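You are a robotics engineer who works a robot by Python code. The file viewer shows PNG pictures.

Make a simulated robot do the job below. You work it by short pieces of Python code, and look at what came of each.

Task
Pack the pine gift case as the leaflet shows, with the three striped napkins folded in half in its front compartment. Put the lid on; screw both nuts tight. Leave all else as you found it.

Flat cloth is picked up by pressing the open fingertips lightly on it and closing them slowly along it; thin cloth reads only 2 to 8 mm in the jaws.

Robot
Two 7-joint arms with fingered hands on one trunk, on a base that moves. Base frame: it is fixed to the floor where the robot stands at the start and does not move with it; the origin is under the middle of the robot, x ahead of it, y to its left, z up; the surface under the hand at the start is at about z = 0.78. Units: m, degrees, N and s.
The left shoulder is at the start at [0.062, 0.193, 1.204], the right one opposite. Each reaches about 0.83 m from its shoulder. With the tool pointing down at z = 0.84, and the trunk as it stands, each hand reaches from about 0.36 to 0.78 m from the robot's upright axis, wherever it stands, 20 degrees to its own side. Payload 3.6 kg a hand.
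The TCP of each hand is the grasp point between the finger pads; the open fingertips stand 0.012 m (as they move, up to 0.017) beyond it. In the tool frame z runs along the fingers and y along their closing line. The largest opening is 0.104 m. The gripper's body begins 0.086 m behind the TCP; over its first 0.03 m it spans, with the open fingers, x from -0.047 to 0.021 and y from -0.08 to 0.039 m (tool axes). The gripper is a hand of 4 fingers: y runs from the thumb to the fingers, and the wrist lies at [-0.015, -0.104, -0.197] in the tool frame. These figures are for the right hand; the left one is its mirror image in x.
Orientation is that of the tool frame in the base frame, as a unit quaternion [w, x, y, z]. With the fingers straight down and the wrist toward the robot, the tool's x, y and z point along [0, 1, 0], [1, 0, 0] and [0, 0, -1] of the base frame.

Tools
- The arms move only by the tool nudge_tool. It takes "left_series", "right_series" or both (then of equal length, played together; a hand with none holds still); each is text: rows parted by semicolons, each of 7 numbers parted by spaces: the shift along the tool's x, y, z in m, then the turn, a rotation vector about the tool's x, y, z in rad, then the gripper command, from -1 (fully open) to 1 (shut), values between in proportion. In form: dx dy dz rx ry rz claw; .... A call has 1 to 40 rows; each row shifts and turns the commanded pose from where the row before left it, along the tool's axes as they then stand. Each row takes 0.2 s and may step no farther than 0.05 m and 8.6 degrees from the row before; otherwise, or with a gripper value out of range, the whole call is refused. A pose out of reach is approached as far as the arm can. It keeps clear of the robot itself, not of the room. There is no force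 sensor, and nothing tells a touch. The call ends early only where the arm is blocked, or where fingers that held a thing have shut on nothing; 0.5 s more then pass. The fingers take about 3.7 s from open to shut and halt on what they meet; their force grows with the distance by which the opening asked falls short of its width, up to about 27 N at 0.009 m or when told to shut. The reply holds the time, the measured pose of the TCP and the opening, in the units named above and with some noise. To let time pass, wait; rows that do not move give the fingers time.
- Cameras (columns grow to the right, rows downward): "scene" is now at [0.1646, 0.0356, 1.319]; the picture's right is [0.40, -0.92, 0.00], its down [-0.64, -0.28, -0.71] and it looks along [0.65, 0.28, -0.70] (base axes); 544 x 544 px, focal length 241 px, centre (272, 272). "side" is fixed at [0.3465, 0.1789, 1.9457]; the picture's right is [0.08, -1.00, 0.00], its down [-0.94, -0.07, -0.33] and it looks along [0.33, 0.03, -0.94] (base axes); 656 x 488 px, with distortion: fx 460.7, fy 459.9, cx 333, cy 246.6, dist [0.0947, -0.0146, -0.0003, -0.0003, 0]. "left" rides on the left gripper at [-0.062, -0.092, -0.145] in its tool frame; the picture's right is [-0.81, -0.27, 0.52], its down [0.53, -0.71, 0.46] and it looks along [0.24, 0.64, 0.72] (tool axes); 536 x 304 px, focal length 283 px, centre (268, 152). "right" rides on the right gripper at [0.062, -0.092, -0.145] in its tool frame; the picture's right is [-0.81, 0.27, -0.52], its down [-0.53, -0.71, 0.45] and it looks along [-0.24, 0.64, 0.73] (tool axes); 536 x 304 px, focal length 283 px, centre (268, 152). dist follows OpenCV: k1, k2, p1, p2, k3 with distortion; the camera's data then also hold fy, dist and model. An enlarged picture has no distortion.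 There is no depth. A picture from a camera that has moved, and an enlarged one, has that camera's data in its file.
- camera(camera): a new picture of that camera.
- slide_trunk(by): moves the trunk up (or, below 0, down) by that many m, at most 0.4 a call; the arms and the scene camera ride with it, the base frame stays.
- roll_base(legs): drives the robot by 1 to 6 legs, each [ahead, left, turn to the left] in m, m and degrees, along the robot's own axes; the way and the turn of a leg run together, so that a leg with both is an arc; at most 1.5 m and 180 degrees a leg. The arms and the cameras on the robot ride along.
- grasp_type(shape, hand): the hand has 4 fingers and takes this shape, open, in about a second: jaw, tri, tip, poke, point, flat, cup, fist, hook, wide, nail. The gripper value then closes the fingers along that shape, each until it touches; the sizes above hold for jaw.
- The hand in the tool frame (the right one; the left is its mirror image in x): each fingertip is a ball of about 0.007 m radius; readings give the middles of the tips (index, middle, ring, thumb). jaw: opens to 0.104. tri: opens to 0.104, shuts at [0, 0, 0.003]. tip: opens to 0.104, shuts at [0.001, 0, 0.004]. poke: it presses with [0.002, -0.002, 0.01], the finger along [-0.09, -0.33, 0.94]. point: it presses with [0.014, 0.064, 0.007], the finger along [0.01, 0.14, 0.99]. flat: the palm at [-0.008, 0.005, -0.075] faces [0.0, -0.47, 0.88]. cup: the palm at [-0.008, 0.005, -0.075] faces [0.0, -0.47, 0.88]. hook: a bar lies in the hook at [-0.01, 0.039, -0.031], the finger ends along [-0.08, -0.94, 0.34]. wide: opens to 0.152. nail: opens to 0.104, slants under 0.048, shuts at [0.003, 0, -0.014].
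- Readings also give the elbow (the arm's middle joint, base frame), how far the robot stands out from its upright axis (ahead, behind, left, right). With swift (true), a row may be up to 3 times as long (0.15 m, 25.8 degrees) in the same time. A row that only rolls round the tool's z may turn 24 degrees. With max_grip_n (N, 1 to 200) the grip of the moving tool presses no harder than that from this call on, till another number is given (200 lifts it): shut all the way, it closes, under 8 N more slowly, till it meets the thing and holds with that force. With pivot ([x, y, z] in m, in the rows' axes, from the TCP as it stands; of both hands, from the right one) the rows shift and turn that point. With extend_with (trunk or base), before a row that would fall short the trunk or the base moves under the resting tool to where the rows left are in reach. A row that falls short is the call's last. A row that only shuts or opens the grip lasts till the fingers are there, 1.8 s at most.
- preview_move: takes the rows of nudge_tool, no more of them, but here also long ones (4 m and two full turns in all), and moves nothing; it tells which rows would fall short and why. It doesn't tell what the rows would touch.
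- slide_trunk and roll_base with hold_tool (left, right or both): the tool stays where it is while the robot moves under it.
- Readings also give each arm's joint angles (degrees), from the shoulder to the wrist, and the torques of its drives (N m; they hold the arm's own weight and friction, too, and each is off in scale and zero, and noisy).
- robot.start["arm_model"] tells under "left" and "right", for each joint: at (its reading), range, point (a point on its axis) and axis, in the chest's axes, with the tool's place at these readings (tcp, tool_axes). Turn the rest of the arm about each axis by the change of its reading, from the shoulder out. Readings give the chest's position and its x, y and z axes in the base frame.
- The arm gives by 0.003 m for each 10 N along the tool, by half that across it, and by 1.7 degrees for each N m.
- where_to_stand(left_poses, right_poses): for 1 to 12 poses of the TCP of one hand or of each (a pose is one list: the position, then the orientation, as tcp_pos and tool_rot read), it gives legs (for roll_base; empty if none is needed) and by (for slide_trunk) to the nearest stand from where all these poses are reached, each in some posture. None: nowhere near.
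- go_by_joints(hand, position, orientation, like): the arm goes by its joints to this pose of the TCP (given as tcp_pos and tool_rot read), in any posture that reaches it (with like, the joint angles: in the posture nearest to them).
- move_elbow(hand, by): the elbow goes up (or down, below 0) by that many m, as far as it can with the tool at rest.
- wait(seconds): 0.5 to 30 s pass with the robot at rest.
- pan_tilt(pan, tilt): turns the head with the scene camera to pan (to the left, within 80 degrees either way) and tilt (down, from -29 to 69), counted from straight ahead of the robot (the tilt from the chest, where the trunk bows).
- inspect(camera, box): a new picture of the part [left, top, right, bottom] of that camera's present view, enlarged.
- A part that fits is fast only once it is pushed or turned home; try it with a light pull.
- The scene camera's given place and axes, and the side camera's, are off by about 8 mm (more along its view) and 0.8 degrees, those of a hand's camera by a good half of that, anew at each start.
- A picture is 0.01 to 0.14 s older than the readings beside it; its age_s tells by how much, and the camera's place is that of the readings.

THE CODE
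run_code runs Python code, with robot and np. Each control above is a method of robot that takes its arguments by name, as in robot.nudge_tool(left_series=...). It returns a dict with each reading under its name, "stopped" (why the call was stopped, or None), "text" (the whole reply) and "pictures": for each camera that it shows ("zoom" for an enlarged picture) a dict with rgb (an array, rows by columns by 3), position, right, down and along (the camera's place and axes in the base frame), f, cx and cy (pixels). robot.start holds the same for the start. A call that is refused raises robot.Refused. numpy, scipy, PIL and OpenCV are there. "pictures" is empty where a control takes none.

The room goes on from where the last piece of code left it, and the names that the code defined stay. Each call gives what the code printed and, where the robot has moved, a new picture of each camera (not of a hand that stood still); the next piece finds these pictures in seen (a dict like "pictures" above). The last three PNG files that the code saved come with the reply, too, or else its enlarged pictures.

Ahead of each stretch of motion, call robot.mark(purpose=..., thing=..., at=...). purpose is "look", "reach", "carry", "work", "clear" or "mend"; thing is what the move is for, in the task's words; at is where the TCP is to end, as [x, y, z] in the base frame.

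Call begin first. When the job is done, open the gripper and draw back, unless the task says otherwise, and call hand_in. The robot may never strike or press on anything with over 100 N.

Request:
begin()

```text
The code runs in /workdir/runs/start0.
time_s: 0.0
left_tcp_pos: [0.4166, 0.3344, 1.0535]
left_tool_rot: [-0.001, 0.707, 0.707, -0.001]
left_opening: 0.1037
left_shape: jaw
left_fingertips: [[-0.0068, 0.0582, 0.0031], [0.0111, 0.0595, 0.0041], [0.0281, 0.0602, -0.0002], [-0.0001, -0.0594, 0.0018]]
left_joint angles: [40.2, 56.4, 15.4, 131.8, 60.2, -103.3, 27.3]
left_joint torques: [8.06, 8.17, 5.97, 1.95, -0.26, 0.53, -0.11]
left_elbow: [0.133, 0.457, 1.051]
right_tcp_pos: [0.4908, -0.0433, 0.9737]
right_tool_rot: [0.0, 0.707, 0.707, 0.0]
right_opening: 0.1037
right_shape: jaw
right_fingertips: [[0.0055, 0.0573, 0.0029], [-0.0106, 0.0591, 0.0037], [-0.028, 0.0586, -0.0002], [0.0006, -0.0598, 0.0024]]
right_joint angles: [92.8, 31.8, -71.8, 119.6, 39.4, -97.3, 76.0]
right_joint torques: [12.83, -0.27, 5.97, 1.98, -0.72, 0.13, 0.06]
right_elbow: [0.325, -0.334, 1.107]
trunk travel left (down, up): [-0.435, 0.101]
robot x, y, heading: [0.0025, 0.0005, -0.1]
stands out: [0.57, 0.26, 0.53, 0.4]
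chest position: [0.044, -0.0, 1.2122]
chest axes: [[0.9064, 0.0, -0.4224], [0.0, 1.0, 0.0], [0.4224, 0.0, 0.9064]]
head pan, tilt: [23.5, 44.6]
at 0 s; pictures: scene, right, left, side
```

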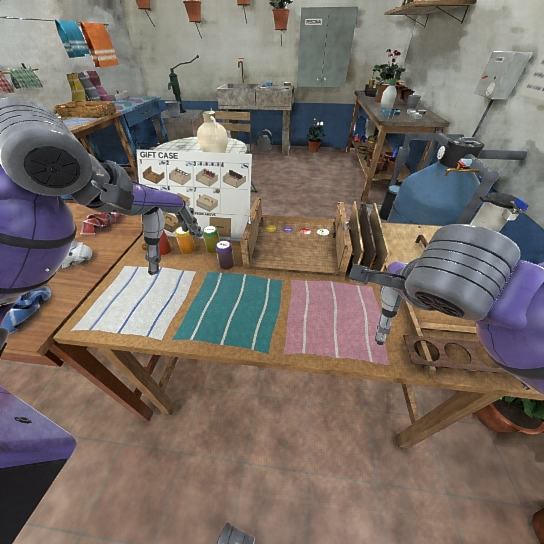

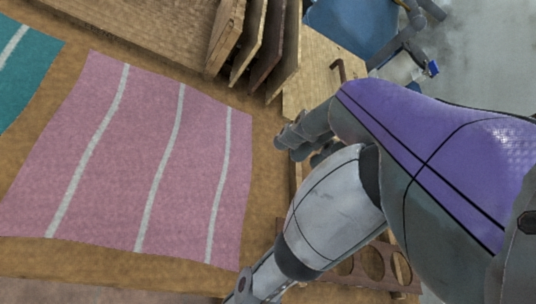

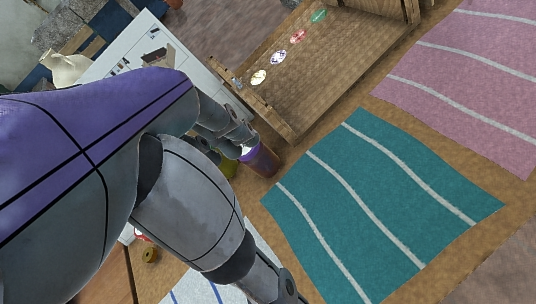

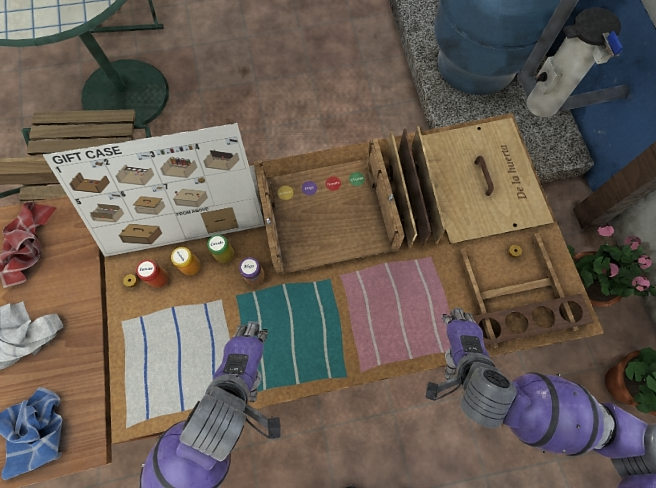

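```python
import numpy as np, cv2
from PIL import Image
print(robot.start.keys())
r=robot.inspect(camera="side", box=[40,115,270,265])
print(r['pictures']['zoom']['rgb'].shape)
r2=robot.inspect(camera="scene", box=[130,140,260,250])
print(r2['pictures']['zoom']['rgb'].shape)
print(robot.start['arm_model'])
```

```text
dict_keys(['stopped', 'text', 'time_s', 'left_tcp_pos', 'left_tool_rot', 'left_opening', 'left_shape', 'left_fingertips', 'left_joint angles', 'left_joint torques', 'left_elbow', 'right_tcp_pos', 'right_tool_rot', 'right_opening', 'right_shape', 'right_fingertips', 'right_joint angles', 'right_joint torques', 'right_elbow', 'trunk travel left (down, up)', 'robot x, y, heading', 'stands out', 'chest position', 'chest axes', 'head pan, tilt', 'pictures', 'arm_model'])
(489, 656, 3)
(544, 544, 3)
{'left': {'at': [40.23, 56.38, 15.39, 131.8, 60.15, -103.32, 27.28], 'range': [[-66.0, 170.0], [-23.0, 147.0], [-147.0, 147.0], [2.0, 144.0], [-164.0, 164.0], [-115.0, 115.0], [-172.0, 172.0]], 'point': [[0.02, 0.1246, 0.0], [0.02, 0.1926, 0.0], [0.0535, 0.2706, -0.0396], [0.1489, 0.4567, -0.1088], [0.187, 0.4366, -0.0223], [0.2269, 0.3494, 0.1485], [0.2754, 0.3494, 0.1226]], 'axis': [[0.0, -1.0, 0.0], [0.7634, 0.0, 0.6459], [-0.3576, -0.8328, 0.4227], [0.7212, -0.5338, -0.4416], [-0.204, 0.4455, -0.8717], [-0.2153, -0.8891, -0.404], [-0.8823, -0.0002, 0.4706]], 'slides': [False, False, False, False, False, False, False], 'tcp': [0.4048, 0.3344, 0.0136], 'tool_axes': [[-0.0005, 1.0, -0.0005], [0.9069, 0.0007, 0.4215], [0.4215, -0.0003, -0.9069]]}, 'right': {'at': [92.84, 31.81, -71.76, 119.63, 39.37, -97.32, 75.95], 'range': [[-66.0, 170.0], [-23.0, 147.0], [-147.0, 147.0], [2.0, 144.0], [-164.0, 164.0], [-115.0, 115.0], [-172.0, 172.0]], 'point': [[0.02, -0.1246, 0.0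], [0.02, -0.1926, 0.0], [0.0994, -0.2419, 0.0039], [0.2989, -0.3335, 0.023], [0.3276, -0.2466, 0.054], [0.3279, -0.0581, 0.1074], [0.3764, -0.0582, 0.0815]], 'axis': [[0.0, -1.0, 0.0], [0.0495, 0.0, -0.9988], [0.8488, -0.5271, 0.0421], [-0.2118, -0.266, 0.9404], [0.0015, 0.9622, 0.2725], [0.4562, -0.2431, 0.856], [0.8824, -0.0006, -0.4704]], 'slides': [False, False, False, False, False, False, False], 'tcp': [0.5058, -0.0433, -0.0275], 'tool_axes': [[0.0007, 1.0, 0.0001], [0.9068, -0.0007, 0.4216], [0.4216, -0.0002, -0.9068]]}}
at 0 s; pictures: 002_zoom.png, 003_zoom.png
```

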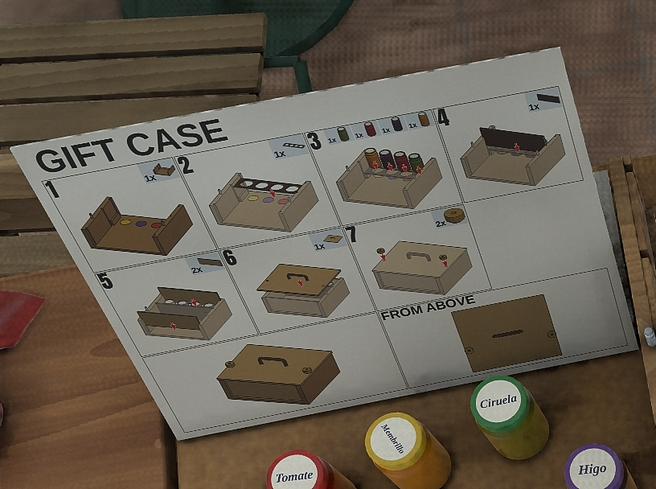

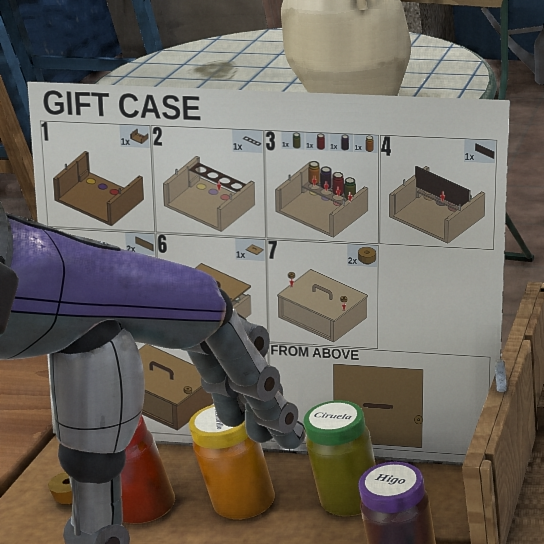

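```python
def Z(cam, box, name=None):
    p=robot.inspect(camera=cam, box=[int(b) for b in box])['pictures']['zoom']
    if name: Image.fromarray(p['rgb']).save(name+'.png')
    return p
a=Z('side',[55,148,165,230],'a'); b=Z('side',[140,130,250,212],'b'); c=Z('side',[90,180,265,260],'c')
```

```text
at 0 s; pictures: a.png, b.png, c.png
```

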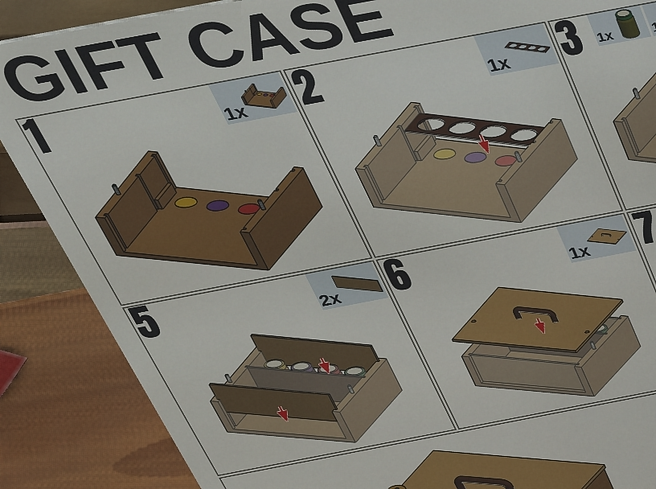

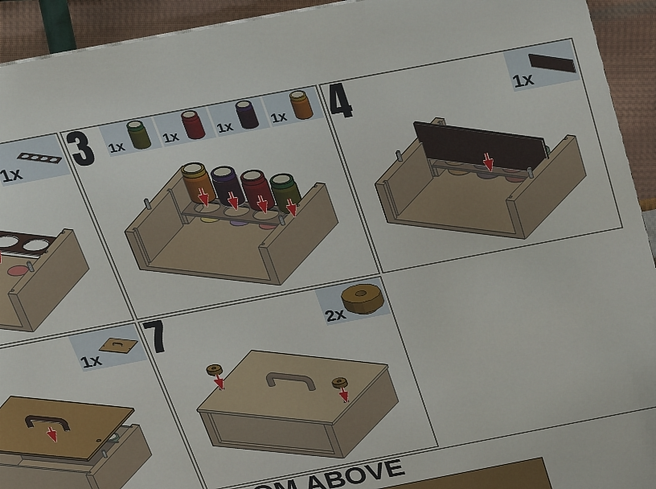

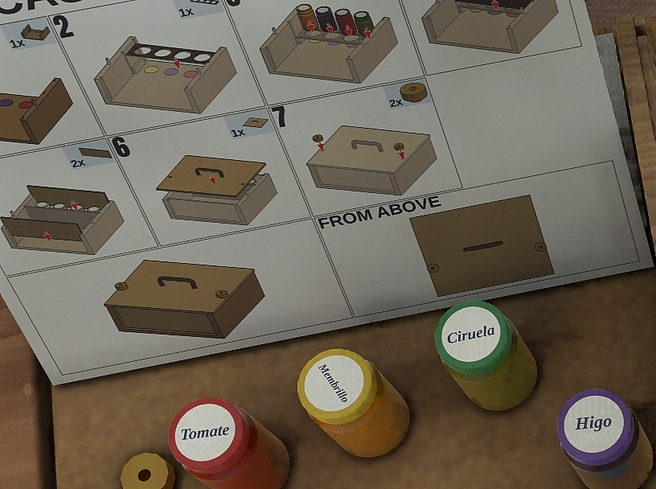

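```python
a=Z('side',[245,125,445,285],'a'); b=Z('side',[380,105,580,255],'b'); c=Z('side',[440,215,620,355],'c')
```

```text
at 0 s; pictures: a.png, b.png, c.png
```

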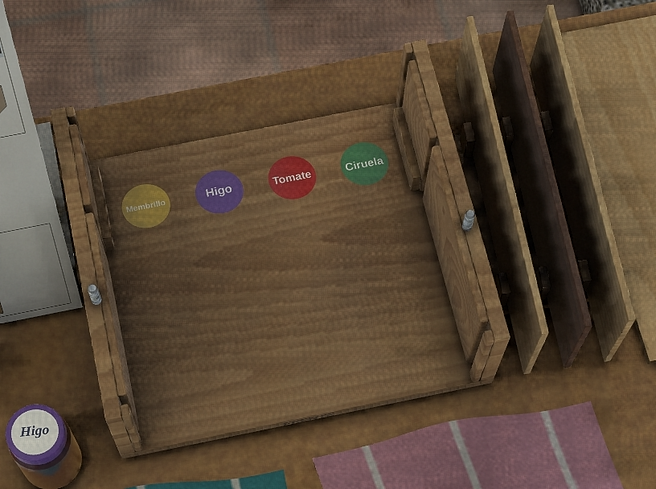

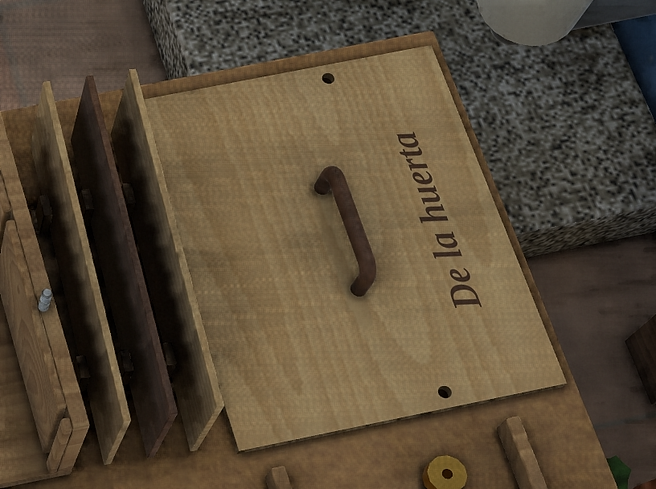

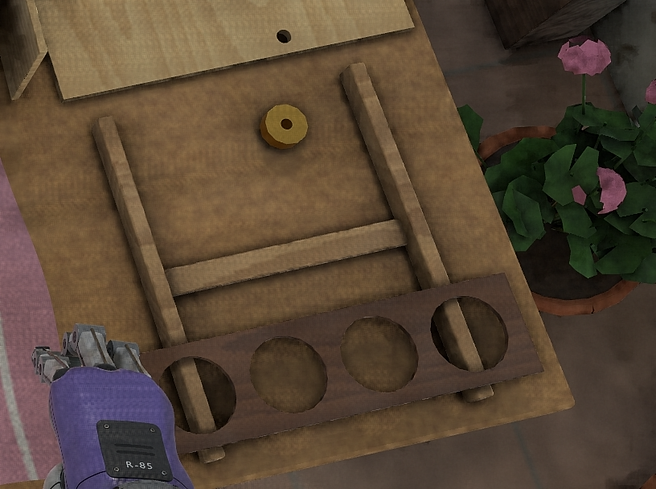

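```python
a=Z('scene',[235,170,365,300],'a'); b=Z('scene',[325,185,435,295],'b'); c=Z('scene',[390,285,500,395],'c')
```

```text
at 0 s; pictures: a.png, b.png, c.png
```

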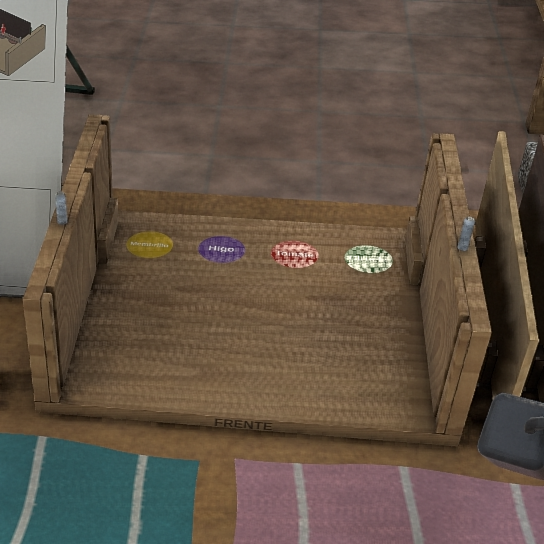

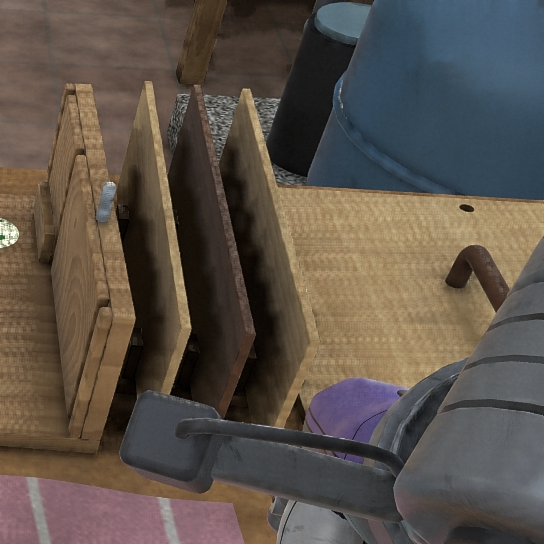

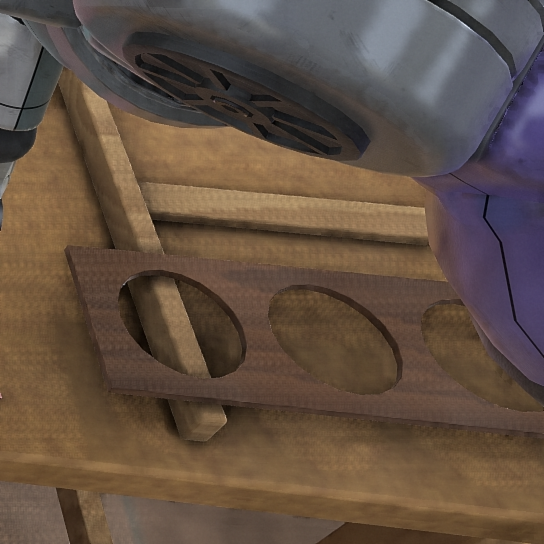

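```python
from scipy.spatial.transform import Rotation as Rot
np.set_printoptions(precision=4, suppress=True, linewidth=150)
S0=robot.start['pictures']
for k,p in S0.items(): print(k,{a:b for a,b in p.items() if a!='rgb'})
print({a:b for a,b in a.items() if a!='rgb'})
def ray(p,u,v):
    if p.get('dist') is not None and np.any(p.get('dist')):
        K=np.array([[p['f'],0,p['cx']],[0,p.get('fy',p['f']),p['cy']],[0,0,1]])
        x,y=cv2.undistortPoints(np.array([[[u,v]]],float),K,np.array(p['dist'],float))[0,0]
    else:
        x=(u-p['cx'])/p['f']; y=(v-p['cy'])/p.get('fy',p['f'])
    d=np.array(p['along'])+x*np.array(p['right'])+y*np.array(p['down'])
    return np.array(p['position'],float), d/np.linalg.norm(d)
def onz(p,u,v,z):
    o,d=ray(p,u,v); return o+d*(z-o[2])/d[2]
def proj(p,X):
    X=np.atleast_2d(np.array(X,float))-np.array(p['position'])
    c=np.stack([X@np.array(p['right']),X@np.array(p['down']),X@np.array(p['along'])],1)
    x=c[:,0]/c[:,2]; y=c[:,1]/c[:,2]
    if p.get('dist') is not None and np.any(p.get('dist')):
        k1,k2,p1,p2,k3=p['dist']; r2=x*x+y*y; k=1+k1*r2+k2*r2**2+k3*r2**3
        x,y=x*k+2*p1*x*y+p2*(r2+2*x*x), y*k+p1*(r2+2*y*y)+2*p2*x*y
    return np.stack([p['cx']+p['f']*x,p['cy']+p.get('fy',p['f'])*y],1)
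def tri(obs):
    A=np.zeros((3,3)); b=np.zeros(3); R=[ray(*o) for o in obs]
    for o,d in R:
        M=np.eye(3)-np.outer(d,d); A+=M; b+=M@o
    X=np.linalg.solve(A,b)
    return X,[float(np.linalg.norm(np.cross(X-o,d))) for o,d in R]
def ortho(p,x0,x1,y0,y1,z,res=0.001):
    xs=np.arange(x1,x0,-res); ys=np.arange(y1,y0,-res)
    X,Y=np.meshgrid(xs,ys,indexing='ij')
    uv=proj(p,np.stack([X.ravel(),Y.ravel(),np.full(X.size,z)],1)).astype(np.float32)
    return cv2.remap(p['rgb'],uv[:,0].reshape(X.shape),uv[:,1].reshape(X.shape),cv2.INTER_CUBIC)
im=ortho(S0['side'],0.25,1.1,-0.5,0.85,0.78,0.00125)
Image.fromarray(im).save('a.png')
im=ortho(S0['scene'],0.25,1.1,-0.5,0.85,0.78,0.00125)
Image.fromarray(im).save('b.png')
for n,(u,v) in dict(tl=(110,443),tr=(603,334),fr=(513,115),boxfl=(283,276),boxfr=(398,251)).items(): print(n,onz(S0['side'],u,v,0.78))
```

```text
scene {'position': array([0.1646, 0.0356, 1.319 ]), 'right': array([ 0.3991, -0.9169,  0.    ]), 'down': array([-0.6435, -0.2801, -0.7123]), 'along': array([ 0.6532,  0.2843, -0.7018]), 'f': 240.9, 'cx': 272.0, 'cy': 272.0, 'age_s': 0.047}
right {'position': array([0.3992, 0.0192, 1.1182]), 'right': array([ 0.2759, -0.8098,  0.5179]), 'down': array([-0.713 , -0.5337, -0.4546]), 'along': array([ 0.6446, -0.2438, -0.7247]), 'f': 282.8, 'cx': 268.0, 'cy': 152.0, 'age_s': 0.037}
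left {'position': array([0.3248, 0.2723, 1.1982]), 'right': array([-0.2735, -0.8113, -0.5167]), 'down': array([-0.7147,  0.5309, -0.4554]), 'along': array([ 0.6438,  0.2448, -0.725 ]), 'f': 282.8, 'cx': 268.0, 'cy': 152.0, 'age_s': 0.044}
side {'position': array([0.3465, 0.1789, 1.9457]), 'right': array([ 0.0776, -0.997 ,  0.    ]), 'down': array([-0.9416, -0.0733, -0.3287]), 'along': array([ 0.3277,  0.0255, -0.9444]), 'f': 460.7, 'cx': 333.0, 'cy': 246.6, 'fy': 459.9, 'dist': array([ 0.0947, -0.0146, -0.0003, -0.0003,  0.    ]), 'model': 'radial', 'age_s': 0.014}
{'position': array([0.1646, 0.0356, 1.319 ]), 'right': array([ 0.3991, -0.9169,  0.    ]), 'down': array([-0.6435, -0.2801, -0.7123]), 'along': array([ 0.6532,  0.2843, -0.7018]), 'f': 1008.2, 'cx': 154.8, 'cy': 426.8, 'age_s': 0.047}
tl [0.2415 0.677  0.78  ]
tr [ 0.5764 -0.4644  0.78  ]
fr [ 1.1964 -0.2803  0.78  ]
boxfl [0.6595 0.3345 0.78  ]
boxfr [0.752  0.0367 0.78  ]
at 0 s; pictures: a.png, b.png
```

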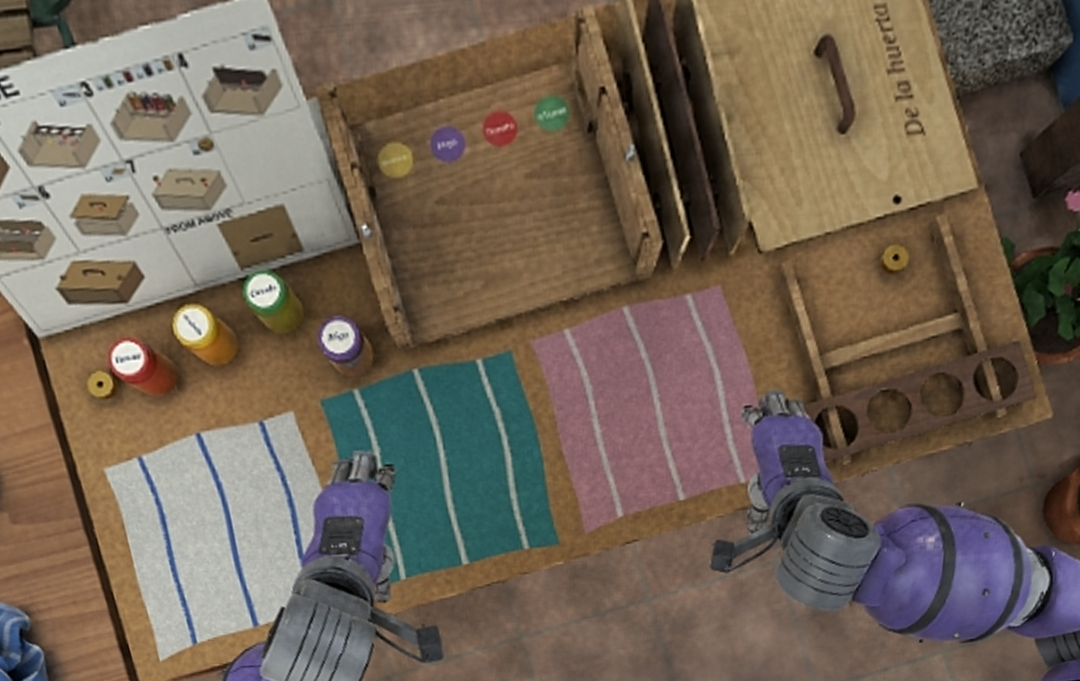

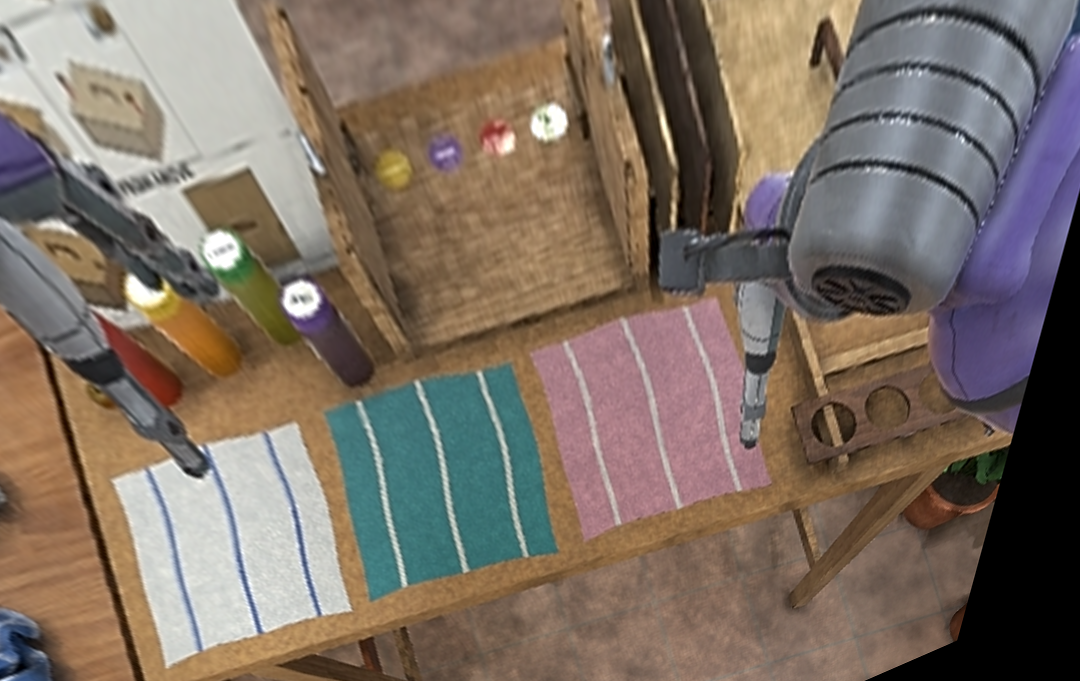

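```python
P={}
P['sd_L1']=Z('side',[225,145,335,227],'a'); P['sd_L2']=Z('side',[225,205,335,287],'b'); P['sd_R1']=Z('side',[335,125,445,207],'c')
```

```text
at 0 s; pictures: a.png, b.png, c.png
```

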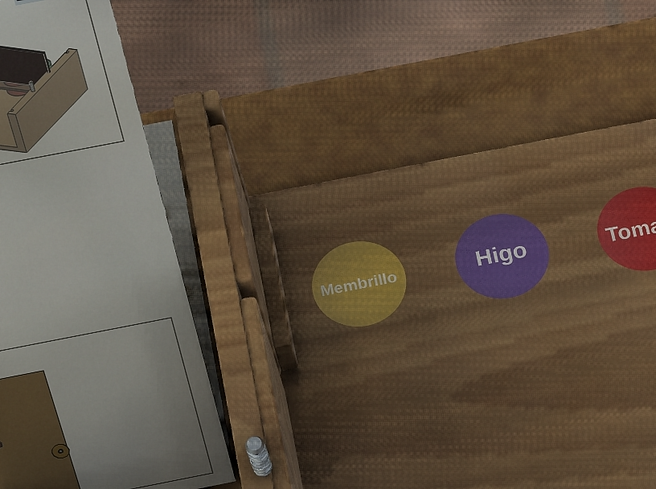

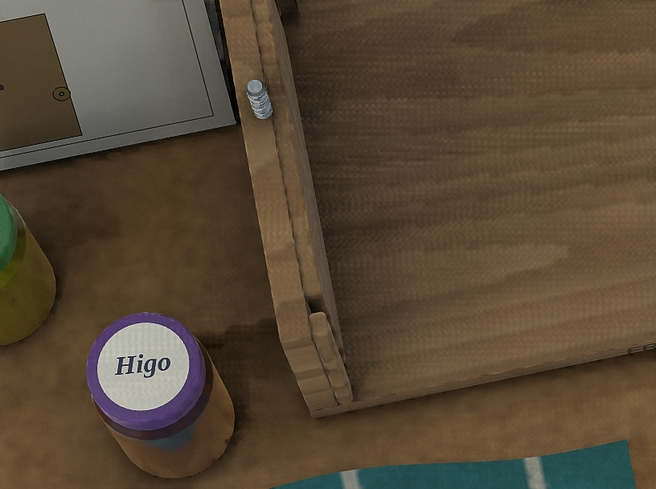

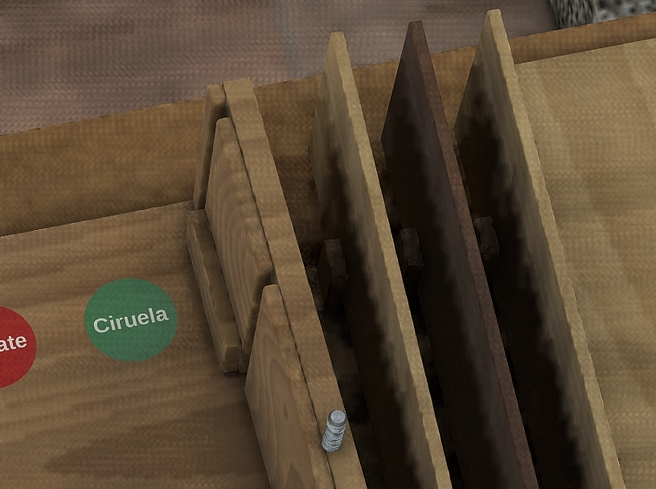

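```python
P['sd_R2']=Z('side',[345,185,455,267],'a'); P['sc_L']=Z('scene',[215,190,305,280],'b'); P['sc_R']=Z('scene',[305,193,395,283],'c')
```

```text
at 0 s; pictures: a.png, b.png, c.png
```

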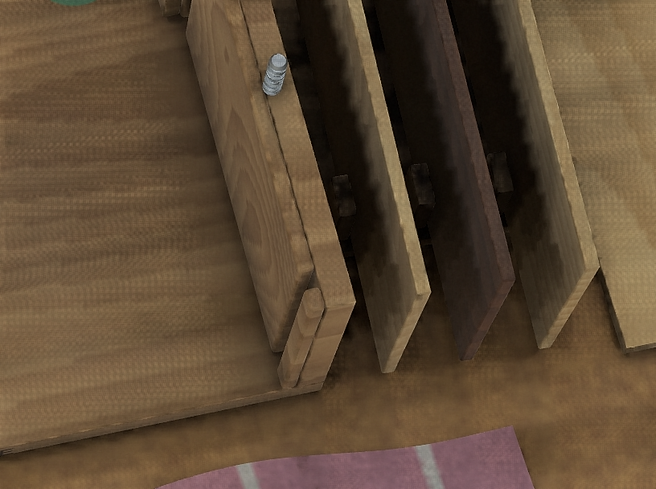

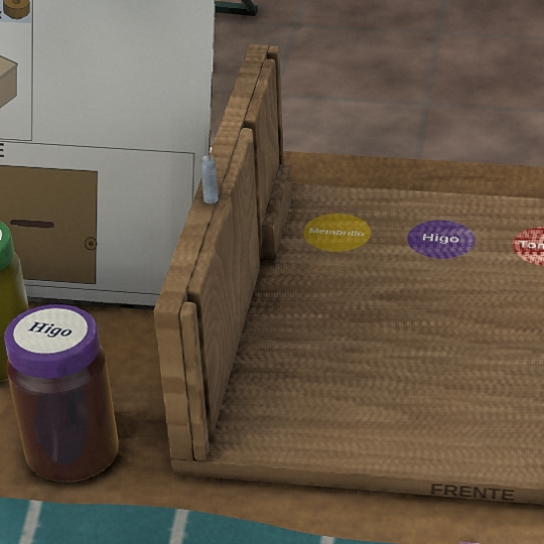

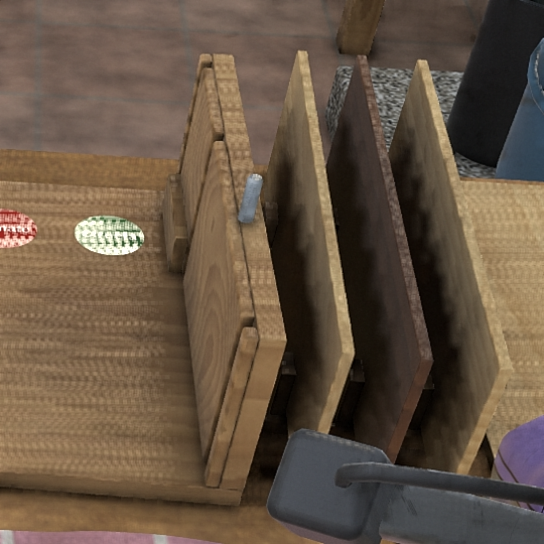

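```python
P['l_1']=Z('left',[195,40,375,150],'a'); P['l_2']=Z('left',[280,0,460,102],'b'); P['r_1']=Z('right',[170,0,380,119],'c')
```

```text
at 0 s; pictures: a.png, b.png, c.png
```

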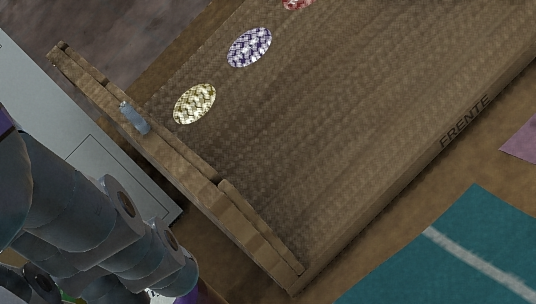

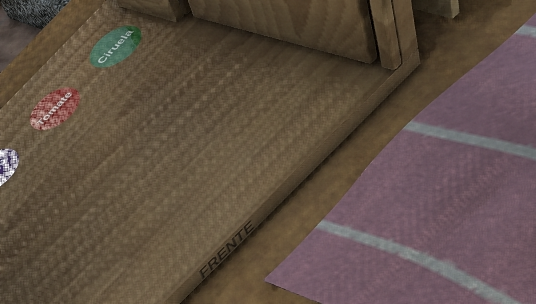

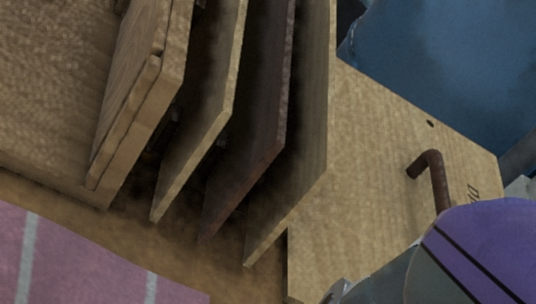

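```python
import time, os
print(os.cpu_count())
a=Z('scene',[0,360,300,544],'a')
TH=np.radians(16.5)
def T2B(u,v,z=0): return np.array([u*np.cos(TH)-v*np.sin(TH),u*np.sin(TH)+v*np.cos(TH),z])
def B2T(p): return np.array([p[0]*np.cos(TH)+p[1]*np.sin(TH),-p[0]*np.sin(TH)+p[1]*np.cos(TH),p[2]])
R0=np.array([[0,1,0],[1,0,0],[0,0,-1.]]).T
def Rt(yaw=0,pitch=0,roll=0):
    # yaw about vertical from table normal; pitch>0: fingertips swing toward tool +y ; roll about tool y
    return Rot.from_euler('z',TH+np.radians(yaw)).as_matrix()@R0@Rot.from_euler('x',-np.radians(pitch)).as_matrix()@Rot.from_euler('y',np.radians(roll)).as_matrix()
def q_of(R):
    q=Rot.from_matrix(R).as_quat(); return [float(q[3]),float(q[0]),float(q[1]),float(q[2])]
def R_of(q): return Rot.from_quat([q[1],q[2],q[3],q[0]]).as_matrix()
def pose(u,v,z,yaw=0,pitch=0): return [float(x) for x in T2B(u,v,z)]+q_of(Rt(yaw,pitch))
print(Rt(0,20))
t=time.time()
r=robot.where_to_stand(right_poses=[pose(0.49,-0.456,0.80),pose(0.95,-0.02,0.83)]); print(r['text'])
r=robot.where_to_stand(right_poses=[pose(0.49,-0.456,0.80),pose(0.95,-0.02,0.83),pose(0.99,-0.02,0.88),pose(0.99,-0.02,1.0),pose(0.88,-0.25,0.88,90),pose(0.88,-0.25,1.0,90)],left_poses=[pose(0.79,0.457,0.85),pose(0.95,-0.12,0.86),pose(0.95,-0.12,1.0)]); print(r['text'])
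print(time.time()-t)
```

```text
2
[[-0.284   0.901   0.3279]
 [ 0.9588  0.2669  0.0971]
 [ 0.      0.342  -0.9397]]
legs: [[0.3, 0.225, 0.0]]
by: -0.1
legs: [[0.375, 0.075, 0.0], [0.0, 0.0, 15.0]]
by: -0.2
0.2971458435058594
at 0 s; pictures: scene, side, a.png
```

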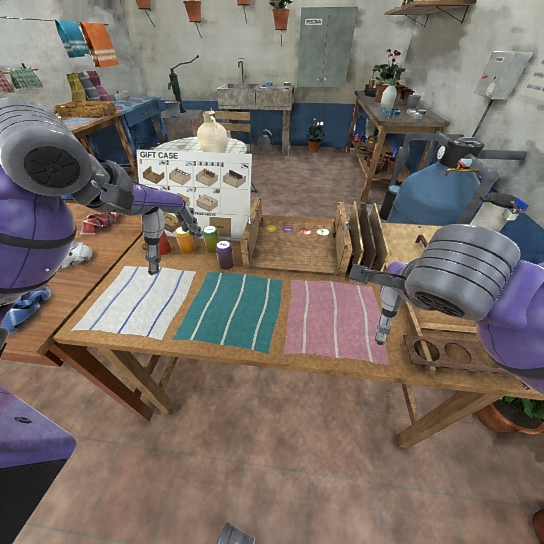

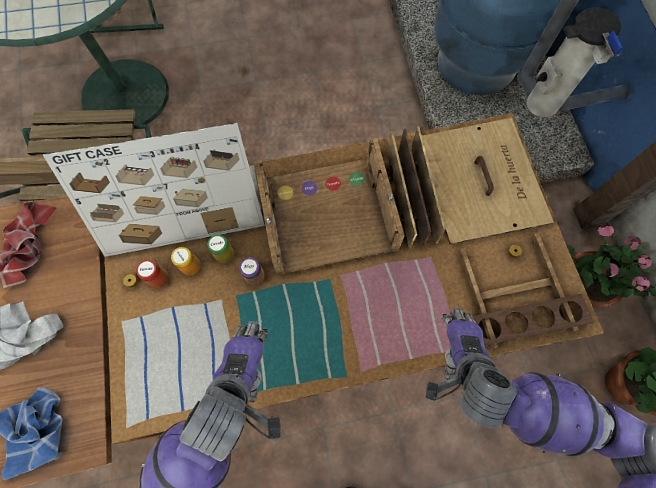

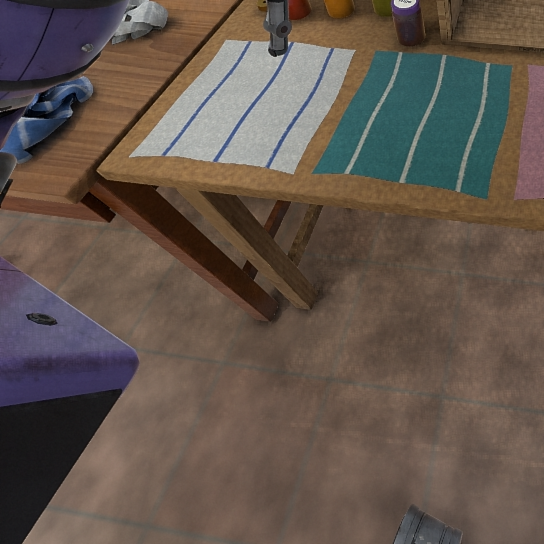

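```python
SZ=dict(scene=(544,544),side=(656,488),left=(536,304),right=(536,304))
F0=dict(scene=240.9,side=460.7,left=282.8,right=282.8)
def snap(cam,box=None,zoom=3):
    W,H=SZ[cam]
    if box is None: box=[0,0,W,H]
    tw=int(round(W/zoom)); th=int(round(H/zoom))
    nx=max(1,int(np.ceil((box[2]-box[0]-tw)/(tw*0.93)))+1); ny=max(1,int(np.ceil((box[3]-box[1]-th)/(th*0.93)))+1)
    xs=np.linspace(box[0],box[2]-tw,nx) if nx>1 else [(box[0]+box[2]-tw)/2]
    ys=np.linspace(box[1],box[3]-th,ny) if ny>1 else [(box[1]+box[3]-th)/2]
    T=[]
    for y in ys:
        for x in xs:
            x=int(np.clip(x,0,W-tw)); y=int(np.clip(y,0,H-th))
            r=robot.inspect(camera=cam,box=[x,y,x+tw,y+th]); T.append(r['pictures']['zoom'])
    f=F0[cam]*zoom
    ext=np.array([[(0-t['cx'])/t['f'],(0-t['cy'])/t['f'],(t['rgb'].shape[1]-t['cx'])/t['f'],(t['rgb'].shape[0]-t['cy'])/t['f']] for t in T])
    x0,y0,x1,y1=ext[:,0].min(),ext[:,1].min(),ext[:,2].max(),ext[:,3].max()
    cx,cy=-x0*f,-y0*f; w,h=int((x1-x0)*f),int((y1-y0)*f)
    acc=np.zeros((h,w,3),np.float32); wt=np.zeros((h,w),np.float32)
    for t in T:
        s=f/t['f']
        # continuous coords: pixel centre i is at i+0.5
        M=np.array([[s,0,(0.5-t['cx'])*s+cx-0.5],[0,s,(0.5-t['cy'])*s+cy-0.5]])
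        hh,ww=t['rgb'].shape[:2]
        m=np.minimum.outer(np.minimum(np.arange(hh)+1,hh-np.arange(hh)),np.minimum(np.arange(ww)+1,ww-np.arange(ww))).astype(np.float32)
        mm=cv2.warpAffine(m,M,(w,h)); acc+=cv2.warpAffine(t['rgb'].astype(np.float32),M,(w,h),flags=cv2.INTER_CUBIC,borderMode=cv2.BORDER_REPLICATE)*mm[...,None]; wt+=mm
    rgb=np.clip(acc/np.maximum(wt,1e-6)[...,None],0,255).astype(np.uint8)
    p=dict(rgb=rgb,f=f,cx=cx-0.5,cy=cy-0.5,cam=cam)
    for k in ['position','right','down','along']: p[k]=np.mean([t[k] for t in T],0)
    p['spread']=np.std([t['position'] for t in T],0); p['n']=len(T); p['keys']=list(r.keys())
    return p
t=time.time()
M={}
M['side0']=snap('side',[100,105,615,450],4); print(time.time()-t)
M['scene0']=snap('scene',[50,180,530,400],5); print(time.time()-t)
M['left0']=snap('left',None,2); M['right0']=snap('right',None,2); print(time.time()-t)
for k,p in M.items(): print(k,p['rgb'].shape,p['n'],p['spread'],p['position'])
print(p['keys'])
Image.fromarray(M['side0']['rgb']).save('a.png')
```

```text
7.473069190979004
15.260715961456299
19.773959159851074
side0 (1368, 2025, 3) 12 [0. 0. 0.] [0.3465 0.1789 1.9457]
scene0 (1099, 2399, 3) 15 [0. 0. 0.] [0.1646 0.0356 1.319 ]
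left0 (608, 1072, 3) 9 [0. 0. 0.] [0.3248 0.2723 1.1982]
right0 (608, 1072, 3) 9 [0. 0. 0.] [0.3992 0.0192 1.1182]
['stopped', 'text', '2.00 times; it has an f, cx and cy of its own', 'pictures']
at 0 s; pictures: none, as the robot has not moved
```

View /workdir/runs/start0/a.png

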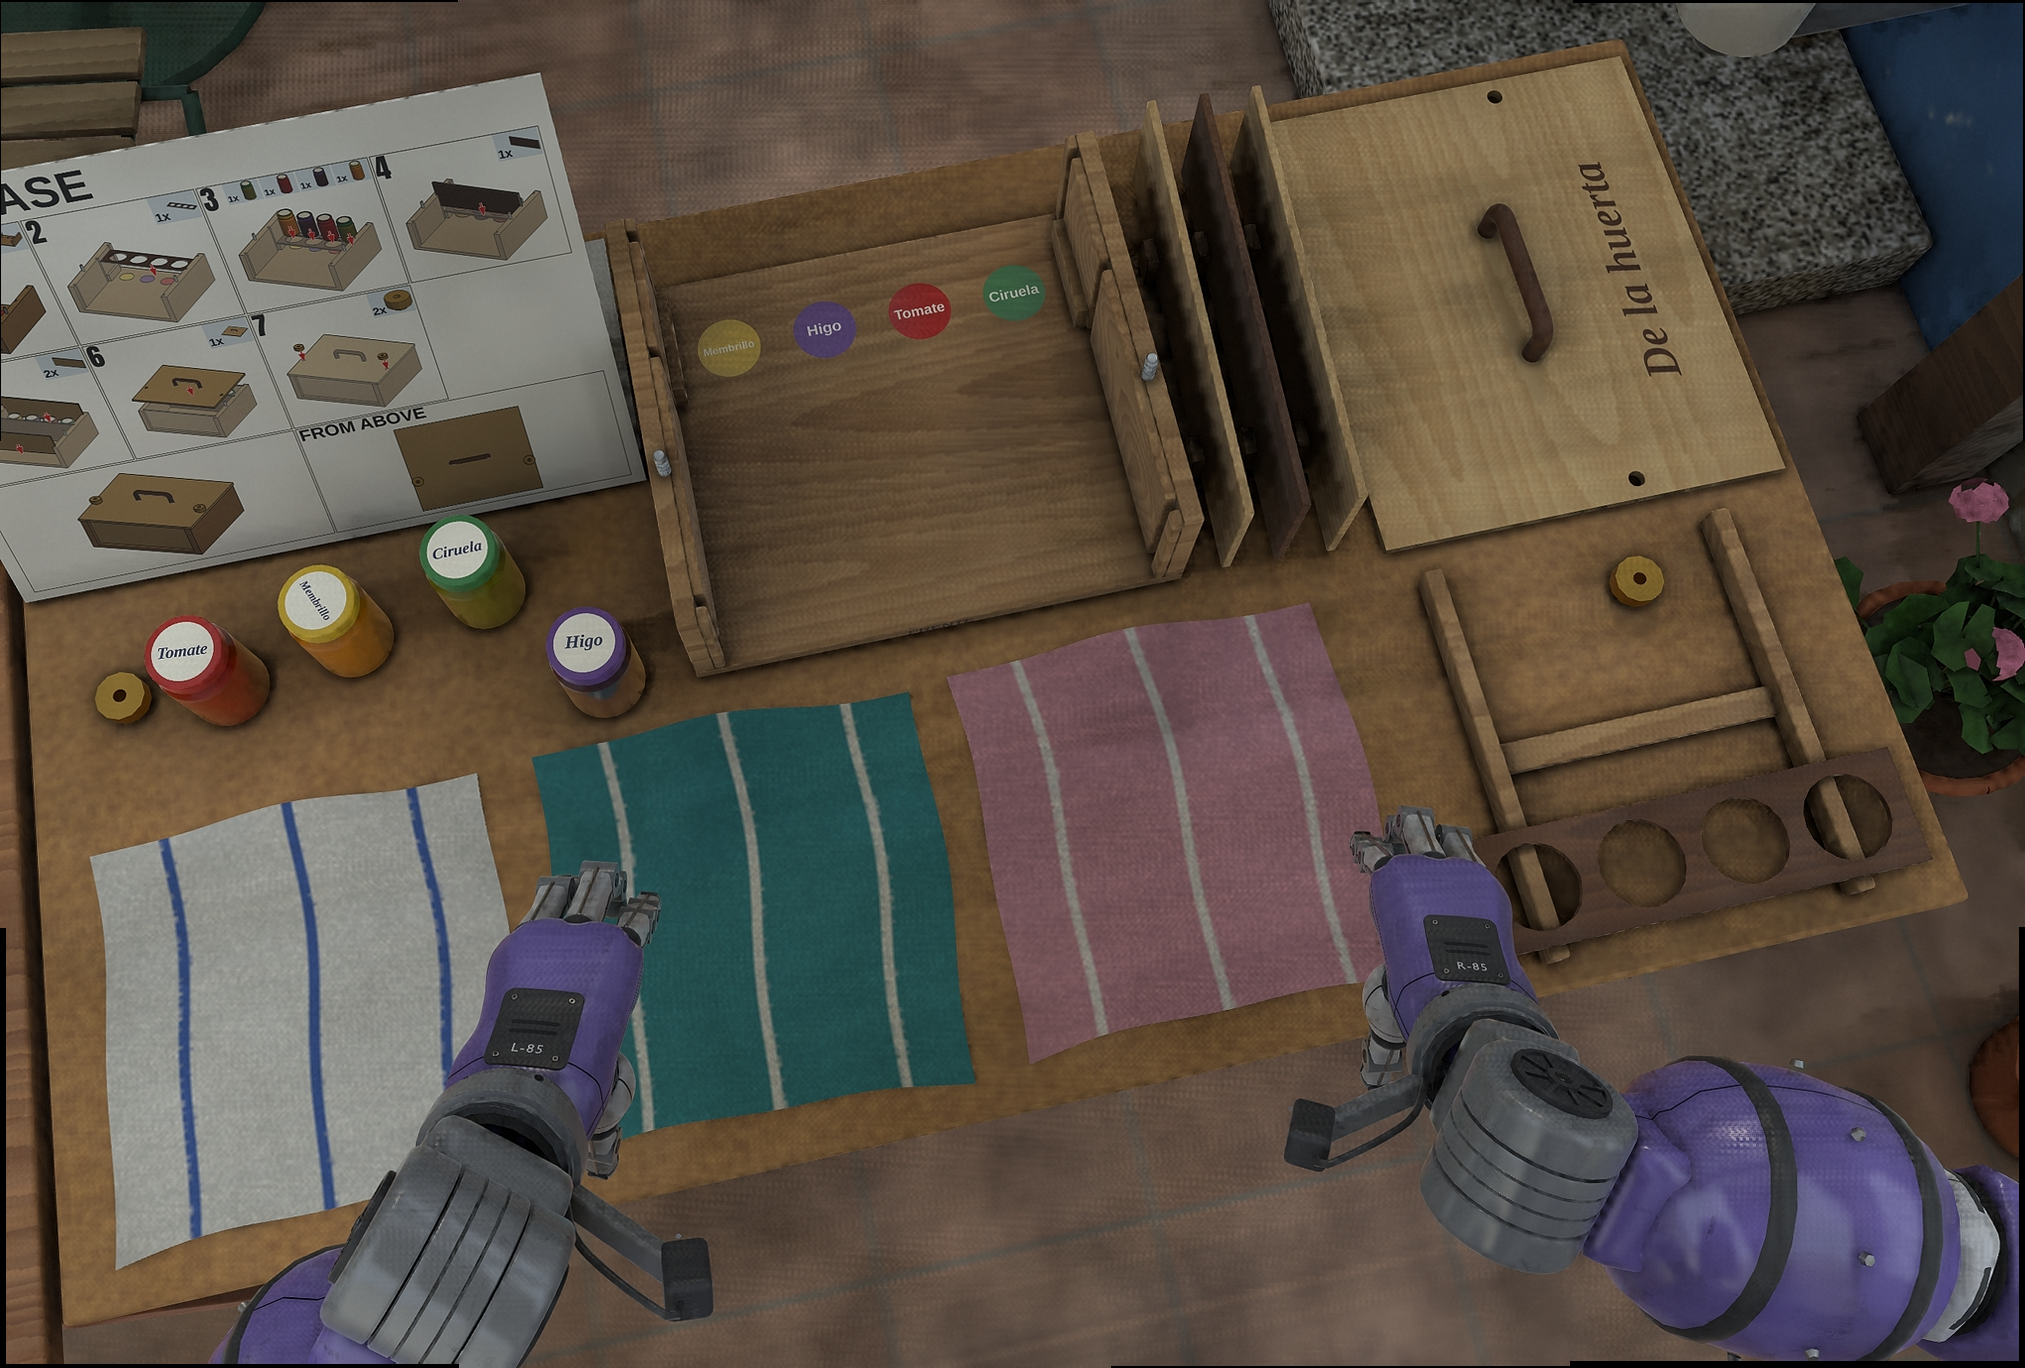

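```python
def orthoT(p,u0,u1,v0,v1,z,res=0.001,want_map=False):
    us=np.arange(u1,u0,-res); vs=np.arange(v1,v0,-res)
    U,V=np.meshgrid(us,vs,indexing='ij')
    X=np.stack([U*np.cos(TH)-V*np.sin(TH),U*np.sin(TH)+V*np.cos(TH),np.full(U.shape,z)],-1).reshape(-1,3)
    uv=proj(p,X).astype(np.float32)
    dep=(X-p['position'])@p['along']; uv[dep<0.01]=-100
    mx,my=uv[:,0].reshape(U.shape),uv[:,1].reshape(U.shape)
    im=cv2.remap(p['rgb'],mx,my,cv2.INTER_LINEAR)
    return (im,mx,my) if want_map else im
def save(im,name):
    Image.fromarray(im).save(name+'.png')
ims=[orthoT(M[k],0.40,1.05,-0.40,0.35,0.78,0.00125) for k in ['side0','scene0','left0','right0']]
save(np.vstack([np.hstack(ims[:2]),np.hstack(ims[2:])]),'a')
```

```text
at 0 s; pictures: a.png
```

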